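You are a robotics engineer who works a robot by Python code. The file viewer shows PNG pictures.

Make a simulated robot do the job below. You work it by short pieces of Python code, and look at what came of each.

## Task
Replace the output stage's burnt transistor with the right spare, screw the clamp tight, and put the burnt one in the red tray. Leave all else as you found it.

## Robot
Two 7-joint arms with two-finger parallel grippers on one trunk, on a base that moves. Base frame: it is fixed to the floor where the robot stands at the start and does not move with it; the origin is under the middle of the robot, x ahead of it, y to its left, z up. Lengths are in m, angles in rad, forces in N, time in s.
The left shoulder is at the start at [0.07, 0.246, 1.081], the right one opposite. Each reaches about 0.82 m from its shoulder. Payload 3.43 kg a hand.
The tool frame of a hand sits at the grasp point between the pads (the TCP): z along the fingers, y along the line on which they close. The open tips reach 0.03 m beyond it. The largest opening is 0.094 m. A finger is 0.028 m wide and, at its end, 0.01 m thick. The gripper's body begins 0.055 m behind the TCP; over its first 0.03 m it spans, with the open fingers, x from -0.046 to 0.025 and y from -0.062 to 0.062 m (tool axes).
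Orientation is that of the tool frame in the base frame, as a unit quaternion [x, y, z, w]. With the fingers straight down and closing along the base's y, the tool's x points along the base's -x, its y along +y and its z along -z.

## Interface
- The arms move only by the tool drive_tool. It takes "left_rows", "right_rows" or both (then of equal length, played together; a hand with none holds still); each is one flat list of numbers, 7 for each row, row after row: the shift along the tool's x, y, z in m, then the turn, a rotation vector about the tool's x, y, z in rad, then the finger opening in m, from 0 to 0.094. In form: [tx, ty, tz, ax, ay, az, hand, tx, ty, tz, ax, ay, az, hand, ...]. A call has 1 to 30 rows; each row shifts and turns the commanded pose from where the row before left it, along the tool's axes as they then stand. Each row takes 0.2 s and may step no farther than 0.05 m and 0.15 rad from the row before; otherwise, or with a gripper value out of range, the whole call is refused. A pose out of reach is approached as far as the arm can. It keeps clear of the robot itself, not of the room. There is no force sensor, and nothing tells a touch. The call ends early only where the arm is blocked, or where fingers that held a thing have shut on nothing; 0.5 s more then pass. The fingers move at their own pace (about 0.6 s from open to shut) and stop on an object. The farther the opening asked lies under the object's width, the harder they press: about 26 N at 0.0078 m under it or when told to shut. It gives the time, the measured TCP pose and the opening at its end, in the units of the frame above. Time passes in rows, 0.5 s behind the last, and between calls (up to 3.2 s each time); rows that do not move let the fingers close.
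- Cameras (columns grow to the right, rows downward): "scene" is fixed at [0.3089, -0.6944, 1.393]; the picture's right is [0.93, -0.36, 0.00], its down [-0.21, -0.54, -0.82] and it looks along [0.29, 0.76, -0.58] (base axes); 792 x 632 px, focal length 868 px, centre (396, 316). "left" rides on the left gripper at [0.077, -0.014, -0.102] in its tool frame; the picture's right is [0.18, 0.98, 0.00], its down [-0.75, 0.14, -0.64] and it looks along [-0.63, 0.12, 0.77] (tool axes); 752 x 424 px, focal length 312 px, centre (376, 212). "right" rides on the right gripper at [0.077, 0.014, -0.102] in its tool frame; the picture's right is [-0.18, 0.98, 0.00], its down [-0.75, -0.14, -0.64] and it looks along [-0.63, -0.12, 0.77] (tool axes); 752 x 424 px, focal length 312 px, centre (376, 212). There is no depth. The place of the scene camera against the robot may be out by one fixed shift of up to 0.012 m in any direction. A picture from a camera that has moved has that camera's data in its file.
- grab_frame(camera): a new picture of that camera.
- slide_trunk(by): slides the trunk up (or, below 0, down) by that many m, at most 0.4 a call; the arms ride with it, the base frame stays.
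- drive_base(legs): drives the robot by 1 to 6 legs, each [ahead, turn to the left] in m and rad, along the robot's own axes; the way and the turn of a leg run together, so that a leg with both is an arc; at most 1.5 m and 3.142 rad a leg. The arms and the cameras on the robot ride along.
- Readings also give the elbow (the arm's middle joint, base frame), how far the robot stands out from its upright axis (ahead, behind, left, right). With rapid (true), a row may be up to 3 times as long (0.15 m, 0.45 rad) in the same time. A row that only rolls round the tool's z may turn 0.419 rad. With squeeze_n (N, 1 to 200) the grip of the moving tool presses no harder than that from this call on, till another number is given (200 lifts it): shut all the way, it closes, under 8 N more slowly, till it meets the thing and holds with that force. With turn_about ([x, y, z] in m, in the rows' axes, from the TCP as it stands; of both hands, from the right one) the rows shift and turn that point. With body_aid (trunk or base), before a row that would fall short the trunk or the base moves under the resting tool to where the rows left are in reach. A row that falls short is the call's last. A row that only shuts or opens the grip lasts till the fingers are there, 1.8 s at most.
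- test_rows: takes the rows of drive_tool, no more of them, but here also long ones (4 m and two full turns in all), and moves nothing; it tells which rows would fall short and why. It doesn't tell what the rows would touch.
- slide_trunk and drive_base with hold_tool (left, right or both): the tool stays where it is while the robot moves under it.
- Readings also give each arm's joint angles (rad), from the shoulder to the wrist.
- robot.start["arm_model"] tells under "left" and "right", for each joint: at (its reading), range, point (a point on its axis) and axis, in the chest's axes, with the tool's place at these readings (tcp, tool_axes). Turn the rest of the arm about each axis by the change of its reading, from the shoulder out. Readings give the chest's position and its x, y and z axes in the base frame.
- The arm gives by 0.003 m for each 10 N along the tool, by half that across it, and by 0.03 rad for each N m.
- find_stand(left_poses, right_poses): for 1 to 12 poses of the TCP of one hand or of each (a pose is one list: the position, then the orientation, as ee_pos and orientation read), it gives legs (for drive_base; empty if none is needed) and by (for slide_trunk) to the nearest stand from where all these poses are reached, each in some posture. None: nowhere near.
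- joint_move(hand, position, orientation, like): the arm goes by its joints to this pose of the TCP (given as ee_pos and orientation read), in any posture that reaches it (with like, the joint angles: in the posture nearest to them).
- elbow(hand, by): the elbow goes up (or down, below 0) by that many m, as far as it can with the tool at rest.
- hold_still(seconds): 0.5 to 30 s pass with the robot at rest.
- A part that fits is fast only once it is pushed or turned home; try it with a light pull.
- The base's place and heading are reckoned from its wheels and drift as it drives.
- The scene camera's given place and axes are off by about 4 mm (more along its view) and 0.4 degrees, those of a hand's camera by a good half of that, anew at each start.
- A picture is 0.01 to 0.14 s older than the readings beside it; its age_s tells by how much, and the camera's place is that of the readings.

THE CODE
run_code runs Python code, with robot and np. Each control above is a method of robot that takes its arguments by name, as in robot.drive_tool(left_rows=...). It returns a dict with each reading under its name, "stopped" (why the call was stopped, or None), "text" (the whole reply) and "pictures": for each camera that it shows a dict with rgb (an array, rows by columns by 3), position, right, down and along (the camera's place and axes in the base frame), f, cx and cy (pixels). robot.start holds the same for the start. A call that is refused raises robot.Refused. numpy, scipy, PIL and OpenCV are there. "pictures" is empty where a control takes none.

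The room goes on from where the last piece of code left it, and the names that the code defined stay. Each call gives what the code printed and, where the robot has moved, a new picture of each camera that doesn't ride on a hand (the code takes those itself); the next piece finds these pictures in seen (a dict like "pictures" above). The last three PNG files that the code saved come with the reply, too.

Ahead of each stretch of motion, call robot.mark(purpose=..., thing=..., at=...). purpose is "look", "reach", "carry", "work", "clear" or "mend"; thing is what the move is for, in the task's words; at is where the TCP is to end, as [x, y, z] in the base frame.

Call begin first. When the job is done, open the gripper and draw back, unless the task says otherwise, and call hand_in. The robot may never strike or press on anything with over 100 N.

Request:
begin()

```text
The code runs in /workdir/runs/start0.
time: 0.0
left_ee_pos: [0.551, 0.1788, 0.9901]
left_orientation: [0.0, 1.0, 0.0, 0.0]
left_width: 0.0938
left_joint angles: [2.587, -0.017, 0.173, 1.51, 0.269, -1.274, 0.552]
left_elbow: [0.246, 0.2358, 1.3131]
right_ee_pos: [0.3925, -0.1596, 1.0497]
right_orientation: [0.0, 1.0, 0.0, -0.001]
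right_width: 0.0942
right_joint angles: [2.601, 0.78, 0.956, 2.073, 1.721, 1.742, -2.653]
right_elbow: [0.1997, -0.4348, 1.2637]
trunk travel left (down, up): [-0.661, 0.179]
robot x, y, heading: [-0.0015, -0.0001, -0.005]
stands out: [0.609, 0.272, 0.309, 0.508]
chest position: [-0.0, -0.0003, 1.0807]
chest axes: [[1.0, 0.0, -0.0001], [0.0, 1.0, 0.0001], [0.0001, -0.0001, 1.0]]
at 0 s; pictures: scene
```

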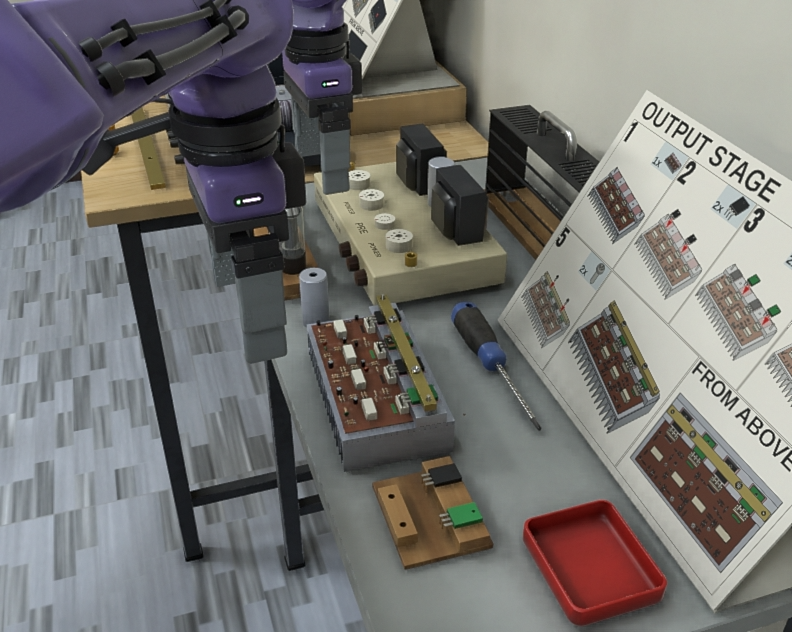

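```python
from PIL import Image
import cv2, json
print(robot.start.keys())
print(robot.start['arm_model'])
def save(p,name,box=None,s=1):
    im=Image.fromarray(p['rgb'] if isinstance(p,dict) else p)
    if box: im=im.crop(box)
    if s!=1: im=im.resize((int(im.width*s),int(im.height*s)),Image.LANCZOS)
    im.save(name)
S0=robot.start['pictures']['scene']
print({k:v for k,v in S0.items() if k!='rgb'})
r=robot.grab_frame(camera='left'); L0=r['pictures']['left']
r=robot.grab_frame(camera='right'); R0=r['pictures']['right']
print(r['text'])
print({k:v for k,v in R0.items() if k!='rgb'})
save(L0,'L0.png',s=2);save(R0,'R0.png',s=2)
save(S0,'S0.png',box=(290,260,560,590),s=4)
```

```text
dict_keys(['stopped', 'text', 'time', 'left_ee_pos', 'left_orientation', 'left_width', 'left_joint angles', 'left_elbow', 'right_ee_pos', 'right_orientation', 'right_width', 'right_joint angles', 'right_elbow', 'trunk travel left (down, up)', 'robot x, y, heading', 'stands out', 'chest position', 'chest axes', 'pictures', 'arm_model'])
{'left': {'at': [2.58605, -0.0178, 0.17279, 1.50954, 0.26843, -1.27392, 0.55135], 'range': [[-1.15192, 2.96706], [-0.40143, 2.56563], [-2.56563, 2.56563], [0.03491, 2.51327], [-2.86234, 2.86234], [-2.86234, 2.86234], [-3.00197, 3.00197]], 'point': [[0.0699, 0.1771, 0.0001], [0.0699, 0.2463, 0.0001], [0.1156, 0.2448, 0.0739], [0.2473, 0.2361, 0.2306], [0.3541, 0.2174, 0.2065], [0.5511, 0.1781, 0.0998], [0.5511, 0.1781, 0.0448]], 'axis': [[0.0, -1.0, 0.0001], [-0.8497, 0.0, 0.5272], [-0.5272, 0.0177, -0.8496], [0.1553, 0.985, -0.0758], [-0.8662, 0.1727, 0.469], [-0.4538, -0.7376, 0.4999], [-0.0006, 0.0, 1.0]], 'slides': [False, False, False, False, False, False, False], 'tcp': [0.5512, 0.1781, -0.0902], 'tool_axes': [[-1.0, -0.0001, -0.0006], [-0.0001, 1.0, 0.0],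 [0.0006, 0.0, -1.0]]}, 'right': {'at': [2.60054, 0.77964, 0.95609, 2.0738, 1.72037, 1.74131, -2.65255], 'range': [[-1.15192, 2.96706], [-0.40143, 2.56563], [-2.56563, 2.56563], [0.03491, 2.51327], [-2.86234, 2.86234], [-2.86234, 2.86234], [-3.00197, 3.00197]], 'point': [[0.0699, -0.177, 0.0001], [0.0699, -0.2462, 0.0001], [0.1017, -0.3073, 0.053], [0.1993, -0.4326, 0.1824], [0.2753, -0.3518, 0.1879], [0.3927, -0.1589, 0.16], [0.3927, -0.1589, 0.105]], 'axis': [[0.0, -1.0, 0.0001], [0.8572, 0.0, -0.515], [0.3662, -0.703, 0.6096], [-0.4914, 0.4102, 0.7683], [0.5158, 0.8479, -0.1227], [-0.4063, 0.7647, -0.5002], [0.0002, 0.0001, -1.0]], 'slides': [False, False, False, False, False, False, False], 'tcp': [0.3927, -0.1589, -0.03], 'tool_axes': [[-1.0, 0.0005, -0.0002], [0.0005, 1.0, 0.0001], [0.0002, 0.0001, -1.0]]}}
{'position': array([ 0.3089, -0.6944,  1.393 ]), 'right': array([ 0.9331, -0.3596,  0.    ]), 'down': array([-0.207 , -0.537 , -0.8178]), 'along': array([ 0.2941,  0.763 , -0.5756]), 'f': 868.2, 'cx': 396.0, 'cy': 316.0, 'age_s': 0.025}
taken
{'position': array([ 0.3154, -0.1439,  1.1527]), 'right': array([1.835e-01, 9.830e-01, 2.000e-04]), 'down': array([ 0.7547, -0.141 ,  0.6407]), 'along': array([ 0.6298, -0.1175, -0.7678]), 'f': 312.2, 'cx': 376.0, 'cy': 212.0, 'age_s': 0.043}
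at 0 s; pictures: L0.png, R0.png, S0.png
```

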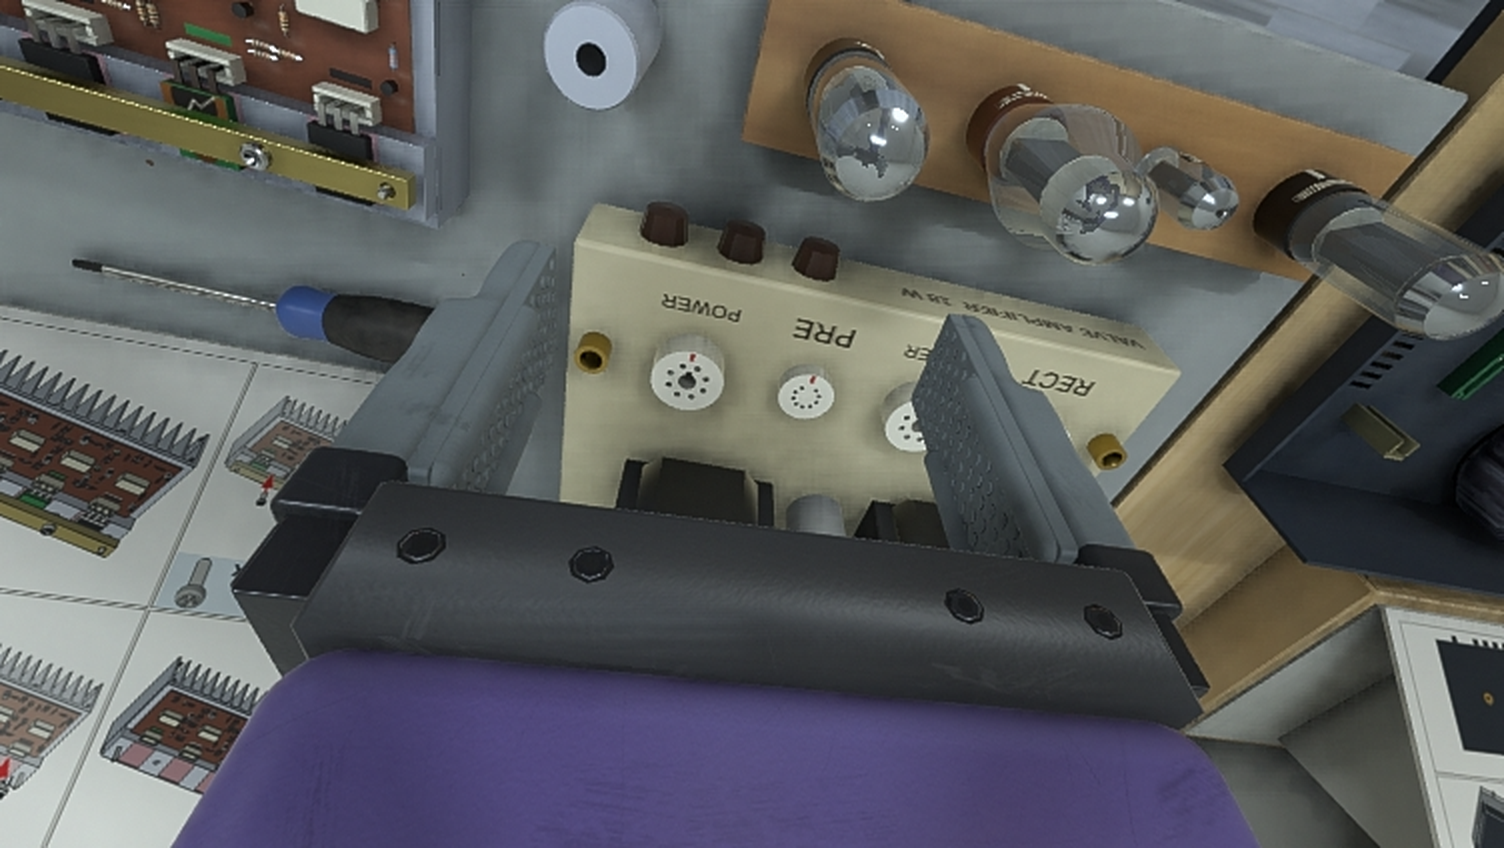

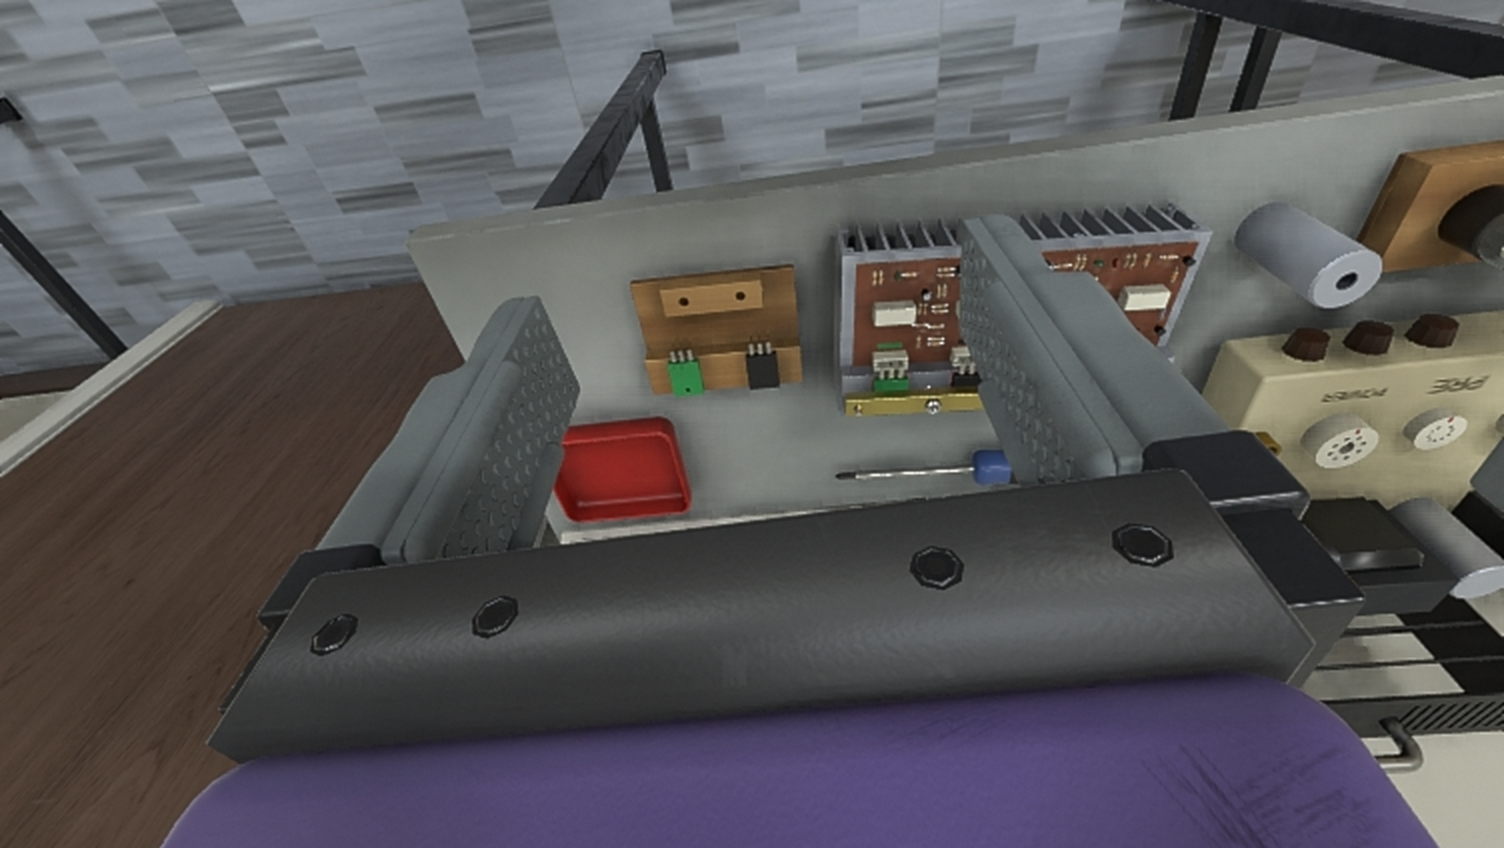

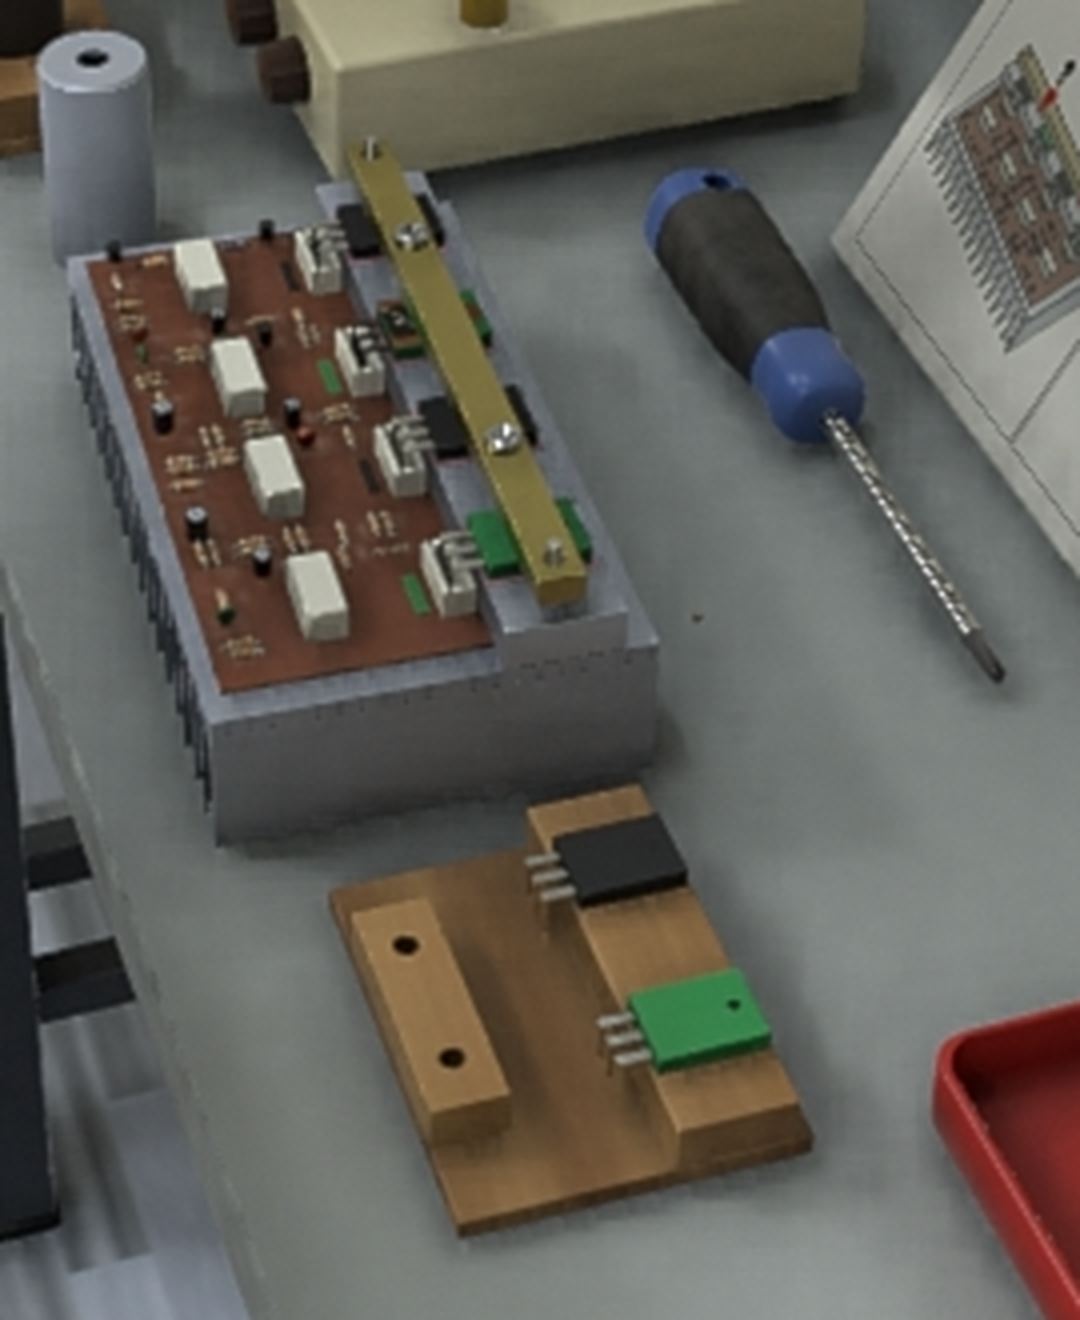

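```python
save(S0,'a.png',box=(490,80,792,350),s=5)
save(S0,'b.png',box=(540,280,792,620),s=4)
save(L0,'c.png',box=(0,0,340,200),s=5)
```

```text
at 0 s; pictures: a.png, b.png, c.png
```

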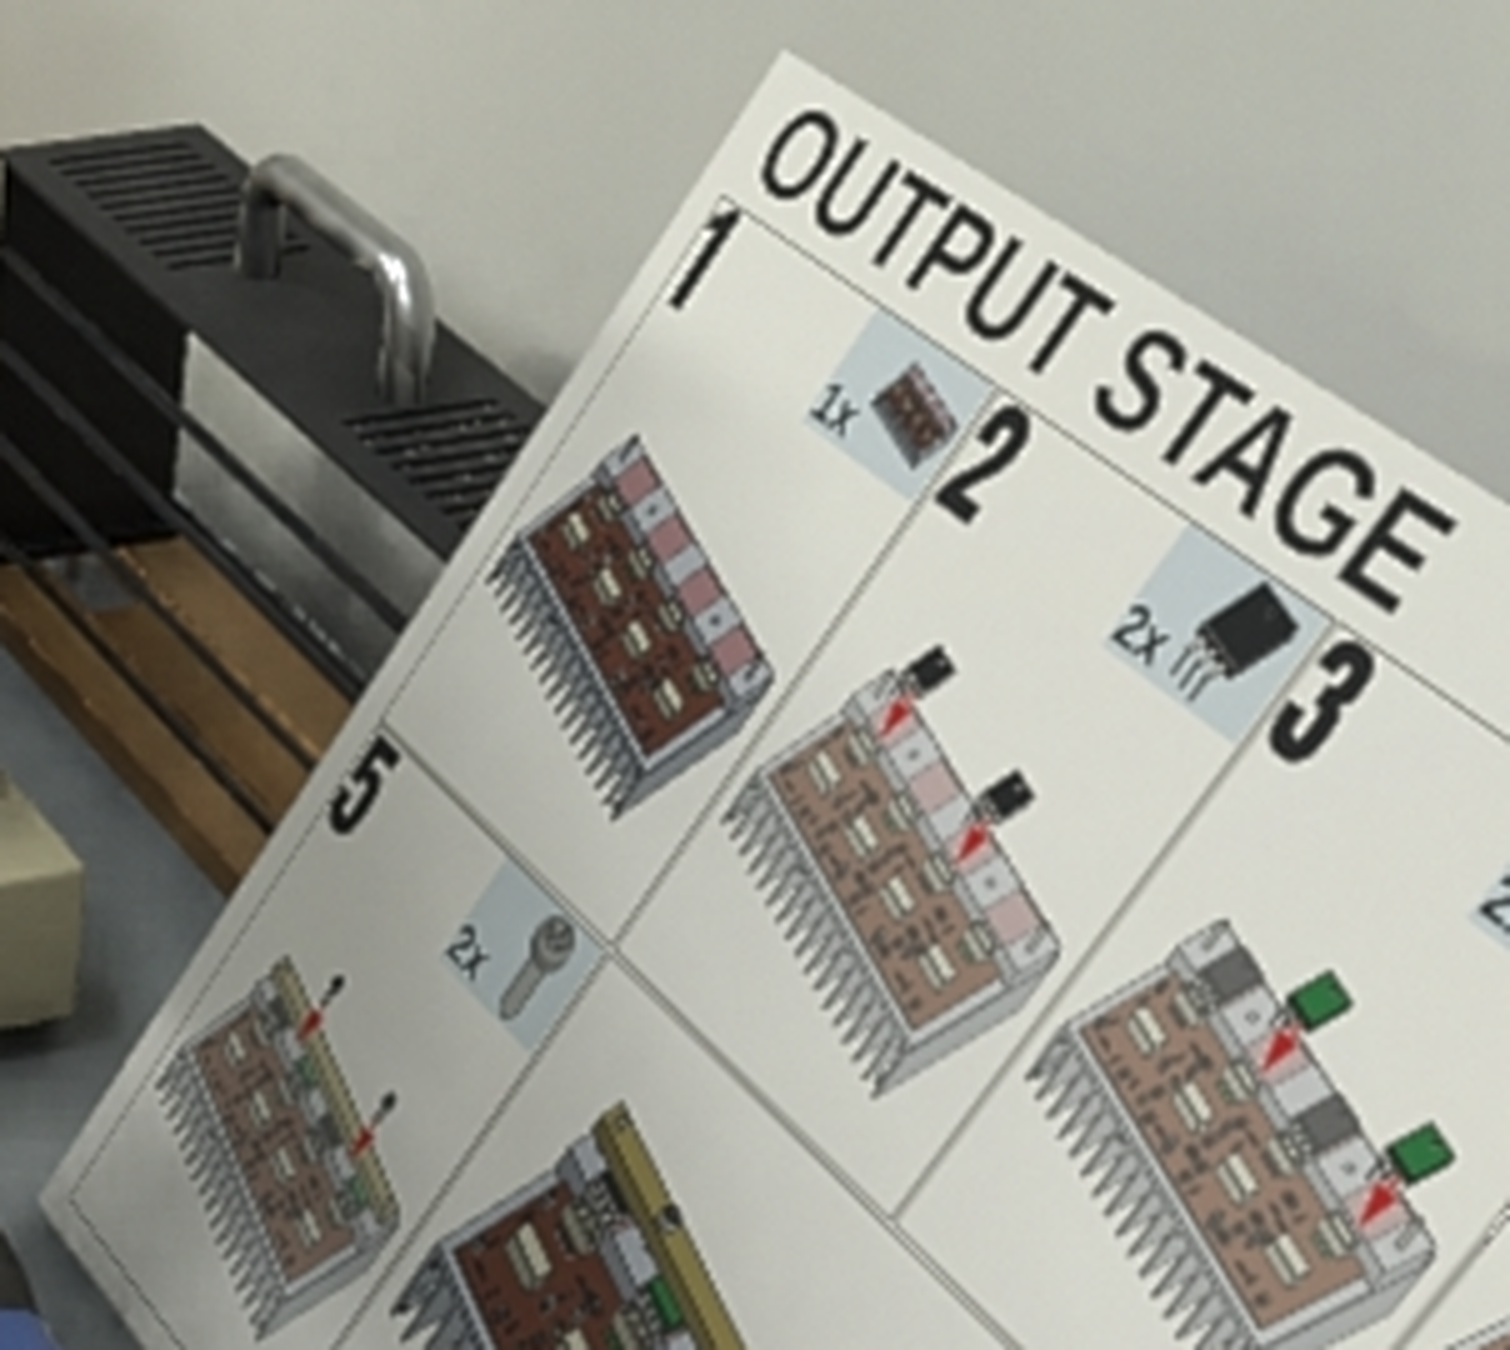

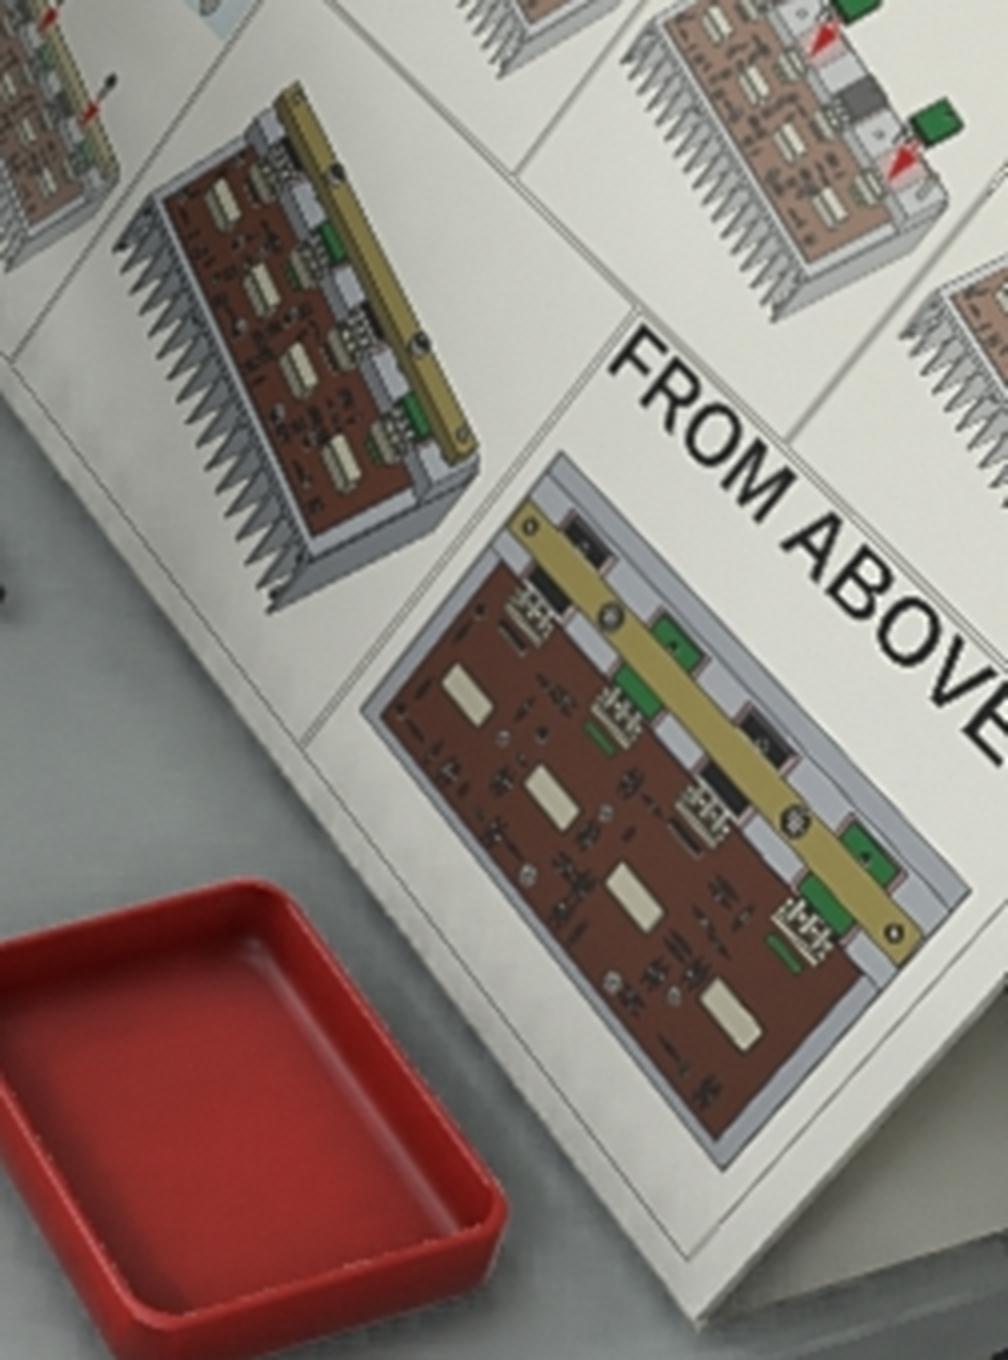

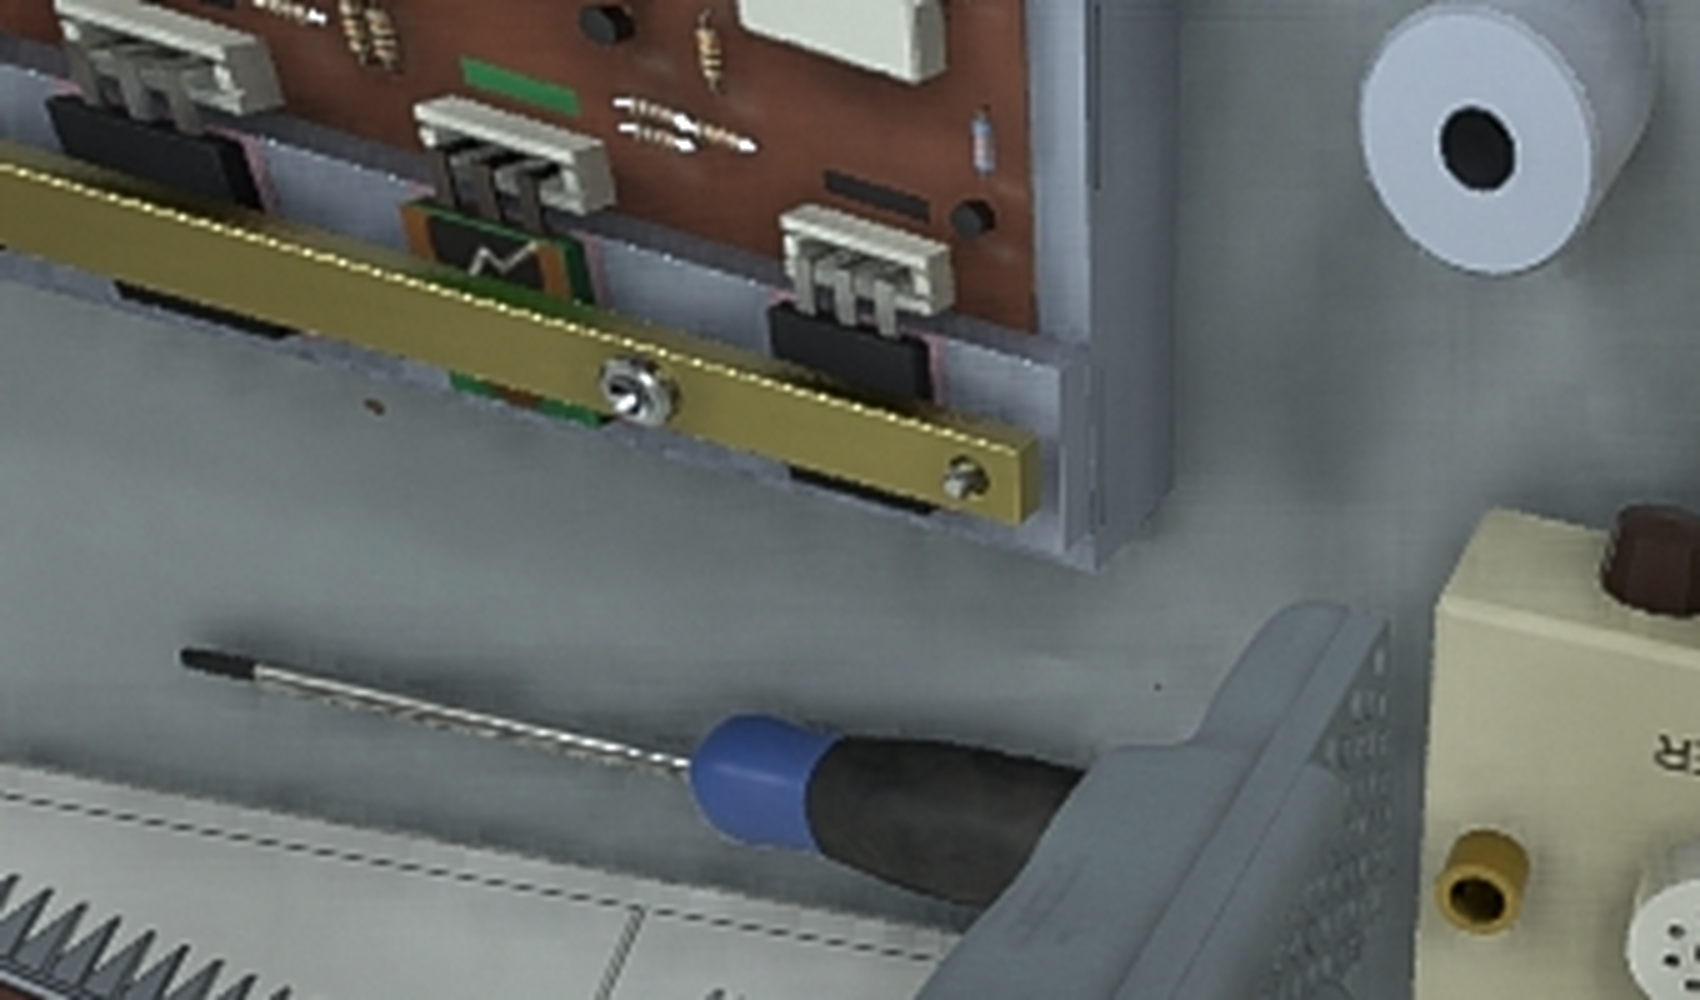

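```python
from scipy.spatial.transform import Rotation as Rot
from scipy.optimize import least_squares
np.set_printoptions(precision=4,suppress=True,linewidth=150)
def ray(p,u,v):
    d=np.array(p['along'])+np.array(p['right'])*(u-p['cx'])/p['f']+np.array(p['down'])*(v-p['cy'])/p['f']
    return np.array(p['position']),d/np.linalg.norm(d)
def proj(p,X):
    d=np.array(X)-p['position']; z=d@p['along']
    return np.stack([p['cx']+p['f']*(d@p['right'])/z,p['cy']+p['f']*(d@p['down'])/z],-1)
def tri(obs):
    A=np.zeros((3,3));b=np.zeros(3)
    for p,u,v in obs:
        o,d=ray(p,u,v);M=np.eye(3)-np.outer(d,d);A+=M;b+=M@o
    X=np.linalg.solve(A,b)
    return X,[np.round(proj(p,X)-[u,v],1) for p,u,v in obs]
def onz(p,u,v,z):
    o,d=ray(p,u,v);return o+d*(z-o[2])/d[2]
sc=lambda u,v:(S0,290+u/4,260+v/4)
lc=lambda u,v:(L0,u/5,v/5)
rc=lambda u,v:(R0,u/2,v/2)
print('Lscrew',tri([sc(412,236),lc(637,392)]))
print('Rscrew',tri([sc(503,437),rc(933,405)]))
print('Lpin',tri([sc(371,143),lc(957,485)]))
print('Rpin',tri([sc(555,546),rc(858,409)]))
print('stand',tri([sc(93,59),lc(1478,149),rc(1347,280)]))
print('stand',tri([lc(1478,149),rc(1347,280)]))
print('tip',tri([sc(999,677),lc(182,657),rc(836,475)]))
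print('shank root',tri([sc(830,416),lc(692,770),rc(975,468)]))
print('speck',tri([sc(697,617),lc(374,406)]))
print('hole1',tri([sc(405,944),rc(740,296)]))
print('hole2',tri([sc(452,1057),rc(684,301)]))
print('green hole',tri([sc(734,1004),rc(688,389)]))
save(R0,'a.png',box=(260,90,620,280),s=5)
save(S0,'b.png',box=(360,280,560,450),s=8)
```

```text
Lscrew (array([0.5747, 0.0038, 0.8633]), [array([0.1, 0.1]), array([-0. , -0.1])])
Rscrew (array([ 0.5658, -0.0786,  0.8573]), [array([-1.2,  1.9]), array([0.7, 1.6])])
Lpin (array([0.5791, 0.0466, 0.8651]), [array([0.2, 0. ]), array([ 0. , -0.2])])
Rpin (array([ 0.5603, -0.1233,  0.8588]), [array([-1.8,  2.5]), array([0.9, 2.2])])
stand (array([0.5197, 0.1219, 0.8627]), [array([-2.2, -1.1]), array([ 4.2, -4.1]), array([-6.2,  4.6])])
stand (array([0.5175, 0.1219, 0.8664]), [array([ 3.3, -7. ]), array([-2.7,  4.4])])
tip (array([ 0.6734, -0.1437,  0.7995]), [array([-1.8,  0.9]), array([ 2.2, -0.8]), array([-0.7,  2. ])])
shank root (array([ 0.6748, -0.0419,  0.8095]), [array([-3. , -0.9]), array([ 3.8, -0.4]), array([-3. ,  2.2])])
speck (array([ 0.6164, -0.0916,  0.7953]), [array([-0.2,  0.2]), array([0. , 0.3])])
hole1 (array([ 0.4985, -0.1845,  0.8099]), [array([-2.4,  2.3]), array([0.8, 2.3])])
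hole2 (array([ 0.4959, -0.2191,  0.8099]), [array([-2.9,  2.6]), array([0.9, 2.6])])
green hole (array([ 0.5576, -0.232 ,  0.8154]), [array([-2.2,  2.6]), array([0.8, 2. ])])
at 0 s; pictures: a.png, b.png
```

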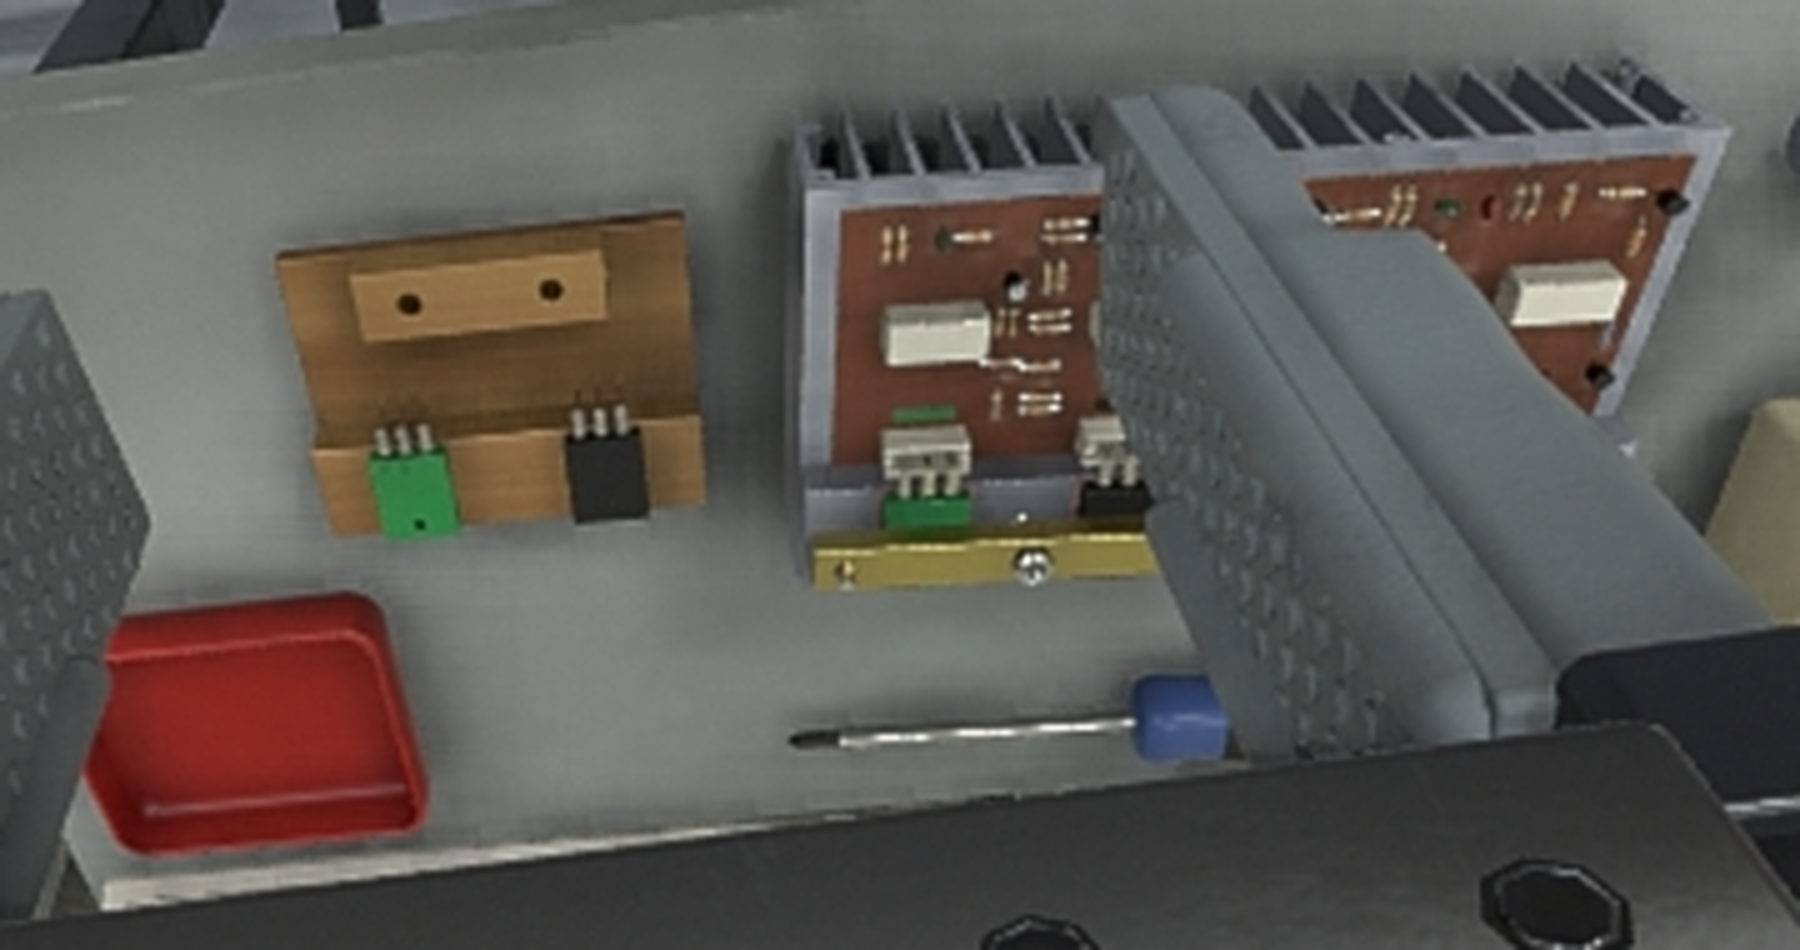

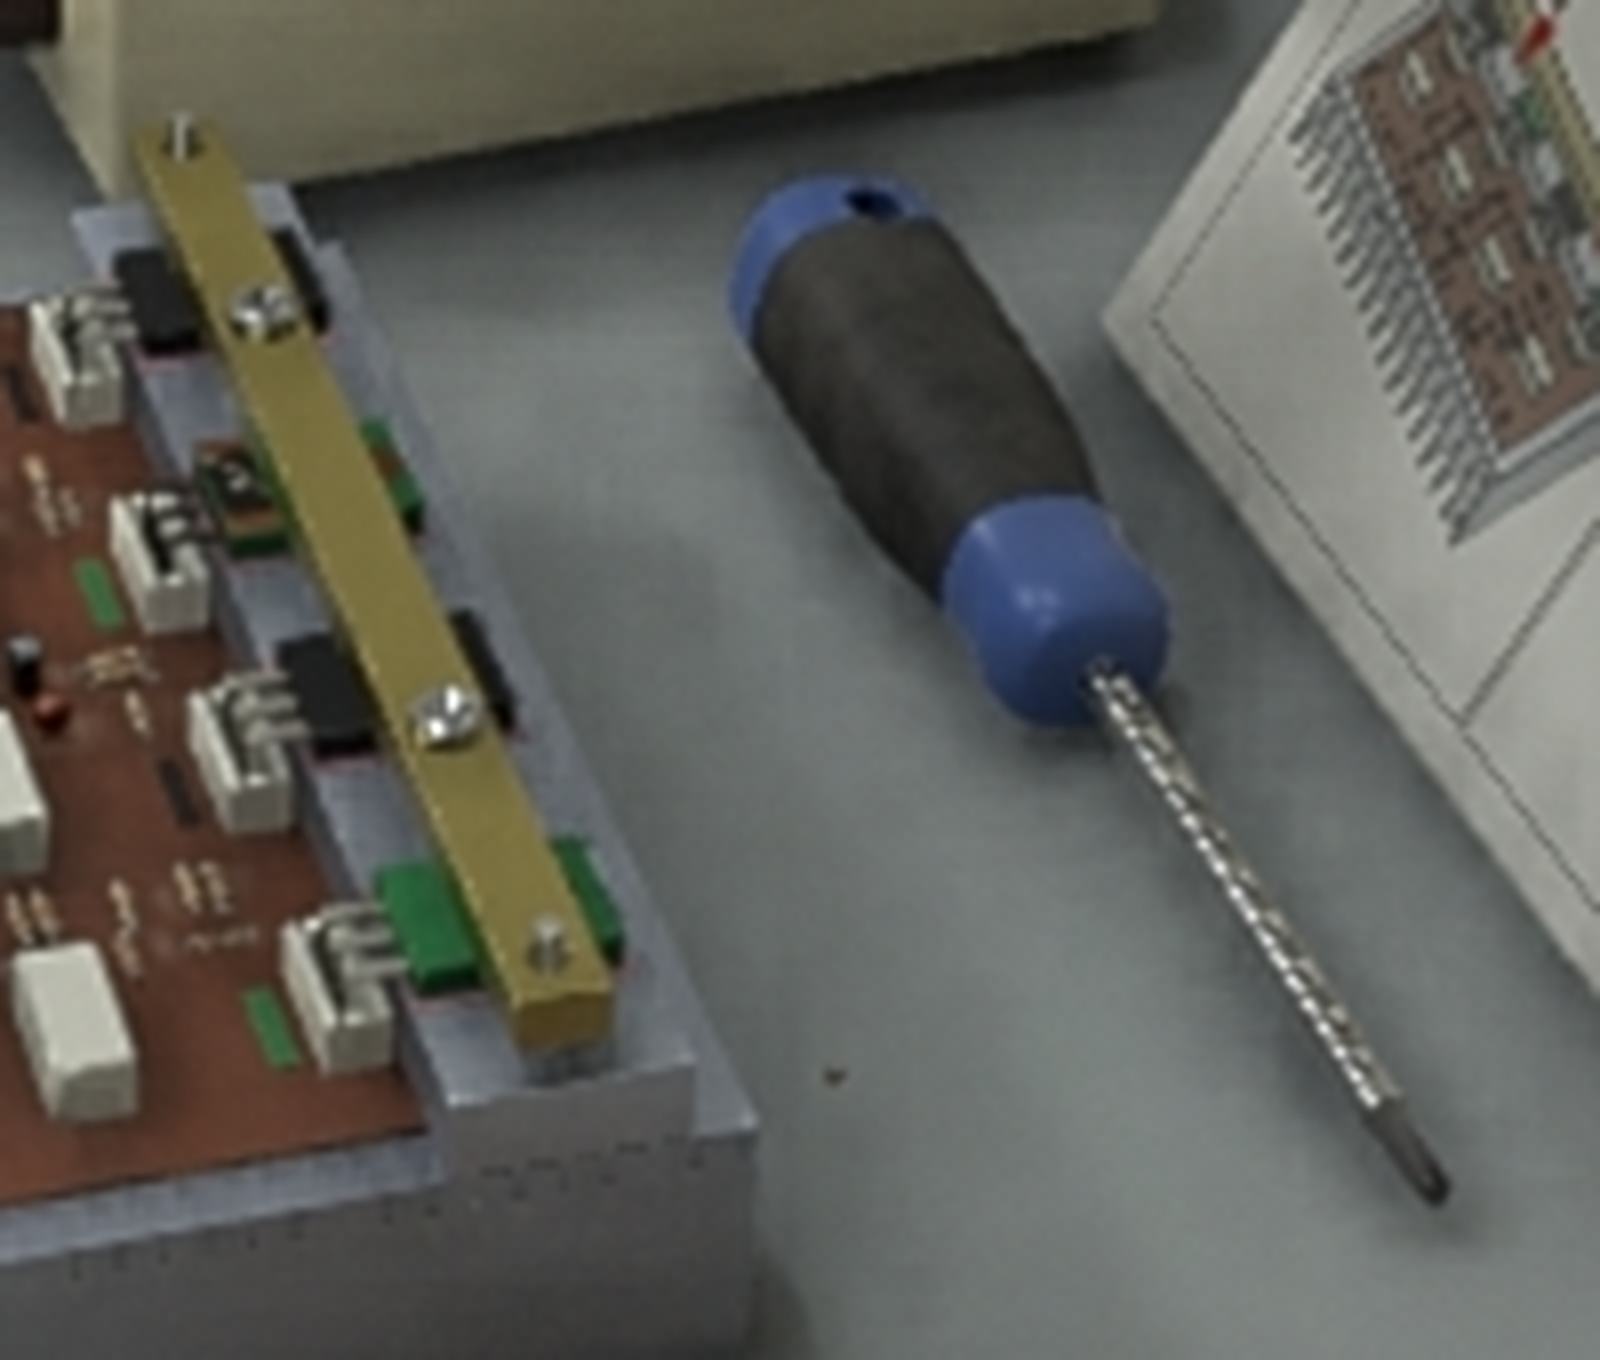

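```python
AM=robot.start['arm_model']
def fk(side,q,full=False):
    m=AM[side];R=np.eye(3);t=np.zeros(3);pts=[]
    for i in range(7):
        a=np.array(m['axis'][i]);a=a/np.linalg.norm(a);p=np.array(m['point'][i])
        pts.append(R@p+t)
        Ri=Rot.from_rotvec(a*(q[i]-m['at'][i])).as_matrix()
        t=R@(p-Ri@p)+t;R=R@Ri
    P=R@np.array(m['tcp'])+t;T=R@np.array(m['tool_axes']).T
    return (P,T,np.array(pts)) if full else (P,T)
from scipy.ndimage import map_coordinates, gaussian_filter
def edgepts(p,a,b,n=40,w=6):
    g=gaussian_filter(p['rgb'].astype(float),(0.8,0.8,0))
    a=np.array(a,float);b=np.array(b,float);d=(b-a)/np.linalg.norm(b-a);nn=np.array([-d[1],d[0]]);out=[]
    for t in np.linspace(0,1,n):
        c=a+(b-a)*t;s=np.arange(-w,w+.01,.1);pr=0
        for k in (-2,-1,0,1,2):
            q=c+k*d+s[:,None]*nn
            pr=pr+np.stack([map_coordinates(g[...,ch],[q[:,1]-.5,q[:,0]-.5],order=3) for ch in range(3)],1)
        gr=np.linalg.norm(np.gradient(pr,axis=0),axis=1);out.append(s[gr.argmax()])
    return np.array(out)
print(edgepts(R0,(215,114),(745,40),n=25,w=5).round(1))
print(edgepts(S0,(502,322),(712,607),n=25,w=4).round(1))
print(edgepts(S0,(503,314),(644,95),n=25,w=4).round(1))
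for n,(u,v) in dict(cardL=(498,319),cardR=(715,611),tabedge1=(280,375),tabedge2=(370,630),ampc=(377,305),ampc2=(505,283),hs1=(344,471),hs2=(454,448),tray=(596,575)).items():
    print(n,onz(S0,u,v,0.795))
print('handle end',onz(S0,462,305,0.812))
print(robot.find_stand(left_poses=[[0.566,-0.079,1.05,0,1,0,0],[0.575,0.004,1.05,0,1,0,0]],right_poses=[[0.675,-0.02,0.83,0.7071,0.7071,0,0],[0.575,-0.017,0.875,0,1,0,0],[0.55,-0.232,0.84,0,1,0,0]]))
```

```text
[-2.1 -2.2 -3.3 -2.  -5.  -1.8 -1.6 -1.7 -1.9 -1.6 -1.7 -1.6  5.   5.   5.   5.   5.  -1.8 -1.5 -1.4  5.   5.  -5.  -5.  -1.7]
[2.7 2.7 2.7 2.5 2.5 2.5 2.4 2.3 2.3 2.2 2.1 2.  2.  2.  1.8 1.8 1.6 1.7 1.6 1.5 1.4 1.5 1.2 1.1 1.2]
[-1.4 -1.4 -1.4 -1.5 -1.3 -1.3 -1.4 -1.3 -1.2 -1.3 -1.3 -1.2 -1.2 -1.1 -1.2 -1.2 -1.1 -0.9 -0.6 -0.7 -0.7 -0.6 -0.6 -0.5 -0.5]
cardL [0.7255 0.0488 0.795 ]
cardR [ 0.7059 -0.3802  0.795 ]
tabedge1 [0.4561 0.0394 0.795 ]
tabedge2 [ 0.4402 -0.2967  0.795 ]
ampc [0.6012 0.1283 0.795 ]
ampc2 [0.7692 0.1164 0.795 ]
hs1 [ 0.4757 -0.1237  0.795 ]
hs2 [ 0.5865 -0.1328  0.795 ]
tray [ 0.6353 -0.315   0.795 ]
handle end [0.6868 0.0688 0.812 ]
{'stopped': None, 'text': 'legs: [[0.225, 0.0]]\nby: 0.0', 'legs': [[0.225, 0.0]], 'by': 0.0, 'pictures': {}}
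at 0 s; pictures: scene
```

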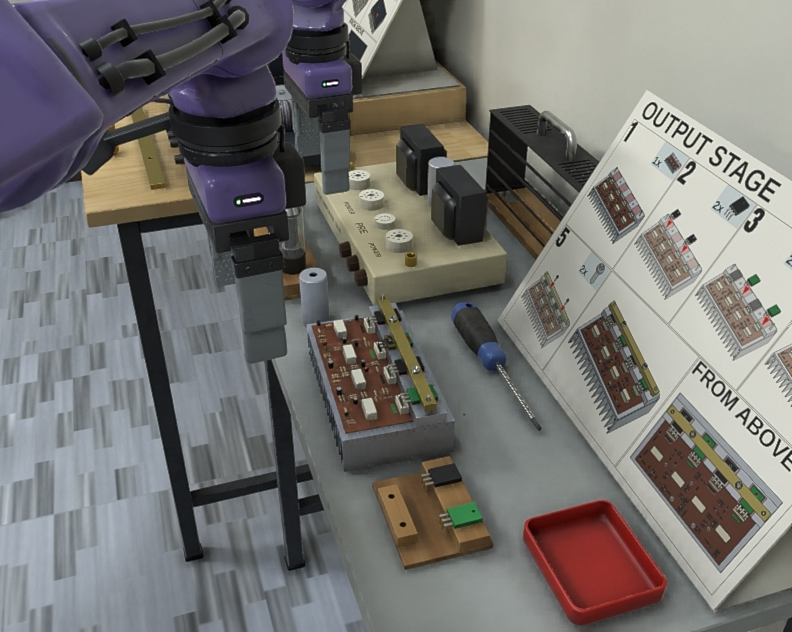

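```python
def ik(side,P,T,q0,chest,w=0.01):
    rg=np.array(AM[side]['range']);q0=np.clip(q0,rg[:,0]+1e-3,rg[:,1]-1e-3)
    def f(q):
        p,t=fk(side,q)
        return np.r_[(p+chest-P)*10,Rot.from_matrix(t@T.T).as_rotvec()*2,w*(q-q0)]
    s=least_squares(f,q0,bounds=(rg[:,0],rg[:,1]))
    return s.x,np.linalg.norm(s.fun[:3])/10,np.linalg.norm(s.fun[3:6])/2
D=np.diag([-1.,1,-1])
Rz=lambda a:Rot.from_rotvec([0,0,a]).as_matrix()
Rx=lambda a:Rot.from_rotvec([a,0,0]).as_matrix()
Ry=lambda a:Rot.from_rotvec([0,a,0]).as_matrix()
rad=np.radians
def simpath(side,q,chest,poses,n=8):
    p,t=fk(side,q);p=p+chest
    for name,P,T in poses:
        rv=Rot.from_matrix(T@t.T).as_rotvec();P=np.array(P)
        for s in np.linspace(0,1,n+1)[1:]:
            q,e1,e2=ik(side,p+(P-p)*s,Rot.from_rotvec(rv*s).as_matrix()@t,q,chest)
        p,t=P,T
        print(side,name,q.round(2),round(e1,4),round(e2,3),'elbow',(fk(side,q,True)[2][3]+chest).round(2))
    return q
# card
a=onz(S0,498,319,.795);b=onz(S0,715,611,.795);e=(a-b)/np.linalg.norm(a-b)
o,d=ray(S0,647,90);top=o+d*((a-o)@e)/(d@e);print('card top',top,np.degrees(np.arctan2(top[0]-a[0],top[2]-a[2])))
print('transformer',tri([(S0,465,202),(R0,1338/2,560/2)]))
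print('tube',onz(L0,1100/2,205/2,0.91),onz(L0,1020/2,130/2,0.81))
qL=np.array(robot.start['left_joint angles']);qR=np.array(robot.start['right_joint angles'])
for bx,tz in [(0.13,0),(0.13,0.1)]:
    ch=np.array([bx,0,1.081+tz]);print('---',bx,tz)
    simpath('right',qR,ch,[('pick',[.677,-.025,.83],Rz(rad(-92))@D),('lift',[.64,-.025,.98],Rz(rad(-92))@D),('hand',[.57,-.02,1.02],Rz(rad(-20))@Rx(rad(90))@Rz(rad(-90))@D),('hover',[.55,-.2,.95],Rz(rad(-60))@D),('bar',[.57,-.04,.88],Rz(rad(-96))@D),('tr',[.57,-.017,.875],Rz(rad(-6))@D),('tray',[.635,-.315,.85],Rz(rad(-6))@D),('spare',[.55,-.232,.84],Rz(rad(-6))@D)])
    simpath('left',qL,ch,[('hand',[.57,0,1.08],D),('s1',[.575,.004,1.04],D),('s2',[.566,-.079,1.04],D)])
```

```text
card top [0.8782 0.0418 1.0587] 30.073167715679972
transformer (array([0.7507, 0.2049, 0.8699]), [array([0. , 0.1]), array([0., 0.])])
tube [0.5228 0.2762 0.91  ] [0.5262 0.288  0.81  ]
--- 0.13 0
right pick [ 1.9   0.12  0.91  1.32  1.74  1.29 -0.94] 0.0 0.0 elbow [ 0.48 -0.26  1.16]
right lift [ 2.22  0.22  1.    1.49  1.81  1.54 -1.01] 0.0 0.0 elbow [ 0.44 -0.28  1.24]
right hand [ 1.77  1.08  1.16  2.29  1.44 -0.28  0.18] 0.0 0.0 elbow [ 0.36 -0.49  1.1 ]
right hover [ 2.92 -0.12  0.09  2.12  0.37 -0.92  1.31] 0.0 0.0 elbow [ 0.29 -0.21  1.35]
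right bar [ 2.67 -0.4   0.37  1.85  0.47 -0.84  2.21] 0.0 0.0 elbow [ 0.34 -0.12  1.3 ]
right tr [ 2.5  -0.15  0.57  1.8  -0.11 -0.86  1.13] 0.0 0.0 elbow [ 0.39 -0.19  1.29]
right tray [ 2.45  0.43  0.11  1.77 -0.37 -0.88  0.6 ] 0.0 0.0 elbow [ 0.39 -0.36  1.27]
right spare [ 2.58  0.25  0.15  2.14 -0.42 -0.62  0.78] 0.0 0.0 elbow [ 0.37 -0.31  1.3 ]
left hand [ 2.91 -0.23  0.51  1.58  0.52 -1.49  0.96] 0.0 0.0 elbow [0.29 0.17 1.35]
left s1 [ 2.87 -0.25  0.5   1.64  0.47 -1.35  0.89] 0.0 0.0 elbow [0.3  0.16 1.34]
left s2 [ 2.81 -0.4   0.59  1.42  0.55 -1.44  1.06] 0.0 0.0 elbow [0.31 0.12 1.32]
--- 0.13 0.1
right pick [ 1.67  0.07  0.88  1.19  1.65  1.17 -0.89] 0.0 0.0 elbow [ 0.49 -0.24  1.19]
right lift [ 2.03  0.21  0.97  1.53  1.7   1.36 -0.86] 0.0 0.0 elbow [ 0.47 -0.28  1.29]
right hand [ 0.49  0.95  2.21  2.16  2.27  0.26 -1.45] 0.0 0.0 elbow [ 0.3  -0.47  1.02]
right hover [ 1.5   1.05  1.52  2.13  0.92  1.81 -1.57] 0.0 0.0 elbow [ 0.37 -0.48  1.17]
right bar [ 1.28  0.48  1.57  1.79  0.73  1.8  -0.71] 0.0 0.0 elbow [ 0.46 -0.36  1.1 ]
right tr [ 1.46  0.39  1.37  1.73  0.95  1.61 -2.15] 0.0 0.0 elbow [ 0.48 -0.33  1.14]
right tray [ 1.49  1.04  1.28  1.68  1.07  1.44 -2.8 ] 0.0 0.0 elbow [ 0.37 -0.48  1.16]
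right spare [ 1.45  1.06  1.25  2.03  0.9   1.45 -2.42] 0.0 0.0 elbow [ 0.36 -0.48  1.15]
left hand [ 2.8  -0.29  0.51  1.72  0.41 -1.16  0.84] 0.0 0.0 elbow [0.32 0.15 1.43]
left s1 [ 2.73 -0.32  0.48  1.74  0.37 -1.04  0.79] 0.0 0.0 elbow [0.33 0.14 1.42]
left s2 [ 2.62 -0.4   0.62  1.53  0.29 -1.14  1.05] 0.0 0.0 elbow [0.35 0.12 1.4 ]
at 0 s; pictures: none, as the robot has not moved
```

```python
LOG=[];PIC={}
def keep(r):
    global last
    last=r;LOG.append({k:v for k,v in r.items() if k not in('pictures','arm_model')});return r
keep(robot.start)
def snap(tag,cams=('left','right','scene')):
    out=[]
    for c in cams:
        p=dict(robot.grab_frame(camera=c)['pictures'][c]);p['cam']=c;p['state']=LOG[-1];p['idx']=len(LOG)-1
        PIC[c[0].upper()+str(tag)]=p;out.append(p)
    return out
for n,p,c in(('L0',L0,'left'),('R0',R0,'right'),('S0',S0,'scene')):
    p['cam']=c;p['state']=LOG[0];p['idx']=0;PIC[n]=p
robot.mark(purpose='reach',thing='screwdriver',at=[0.677,-0.025,0.83])
r=keep(robot.drive_base(legs=[[0.14,0.0]]));print(r['text'])
L1,R1,S1=snap(1)
for p in (L0,L1,R0,R1,S1):print({k:v for k,v in p.items() if k not in('rgb','state')})
save(L1,'a.png',s=2);save(R1,'b.png',s=2)
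```

```text
time: 1.7
left_ee_pos: [0.6956, 0.1765, 0.9898]
left_orientation: [0.0, 1.0, 0.0, -0.001]
left_width: 0.0938
left_joint angles: [2.587, -0.017, 0.173, 1.51, 0.269, -1.274, 0.552]
left_elbow: [0.3911, 0.2349, 1.3113]
right_ee_pos: [0.5364, -0.1596, 1.0498]
right_orientation: [0.001, 1.0, 0.0, -0.001]
right_width: 0.0942
right_joint angles: [2.601, 0.78, 0.956, 2.073, 1.721, 1.742, -2.653]
right_elbow: [0.342, -0.4299, 1.2621]
trunk travel left (down, up): [-0.661, 0.179]
robot x, y, heading: [0.1429, -0.0029, -0.003]
stands out: [0.611, 0.272, 0.309, 0.508]
chest position: [0.1446, -0.0011, 1.0803]
chest axes: [[1.0, -0.0005, -0.0018], [0.0005, 1.0, 0.0001], [0.0018, -0.0001, 1.0]]
{'position': array([0.4746, 0.1627, 1.0922]), 'right': array([-0.1861,  0.9825,  0.0008]), 'down': array([0.7537, 0.1423, 0.6416]), 'along': array([ 0.6303,  0.12  , -0.767 ]), 'f': 312.2, 'cx': 376.0, 'cy': 212.0, 'age_s': 0.03, 'cam': 'left', 'idx': 0}
{'position': array([0.6184, 0.1604, 1.0914]), 'right': array([-0.1837,  0.983 , -0.0001]), 'down': array([0.7545, 0.1411, 0.641 ]), 'along': array([ 0.6301,  0.1176, -0.7675]), 'f': 312.2, 'cx': 376.0, 'cy': 212.0, 'age_s': 0.029, 'cam': 'left', 'idx': 1}
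{'position': array([ 0.3154, -0.1439,  1.1527]), 'right': array([0.1835, 0.983 , 0.0002]), 'down': array([ 0.7547, -0.141 ,  0.6407]), 'along': array([ 0.6298, -0.1175, -0.7678]), 'f': 312.2, 'cx': 376.0, 'cy': 212.0, 'age_s': 0.043, 'cam': 'right', 'idx': 0}
{'position': array([ 0.4584, -0.1461,  1.152 ]), 'right': array([0.1849, 0.9827, 0.0015]), 'down': array([ 0.7555, -0.1431,  0.6393]), 'along': array([ 0.6285, -0.117 , -0.769 ]), 'f': 312.2, 'cx': 376.0, 'cy': 212.0, 'age_s': 0.042, 'cam': 'right', 'idx': 1}
{'position': array([ 0.3089, -0.6944,  1.393 ]), 'right': array([ 0.9331, -0.3596,  0.    ]), 'down': array([-0.207 , -0.537 , -0.8178]), 'along': array([ 0.2941,  0.763 , -0.5756]), 'f': 868.2, 'cx': 396.0, 'cy': 316.0, 'age_s': 0.024, 'cam': 'scene', 'idx': 1}
at 2 s; pictures: scene, a.png, b.png
```

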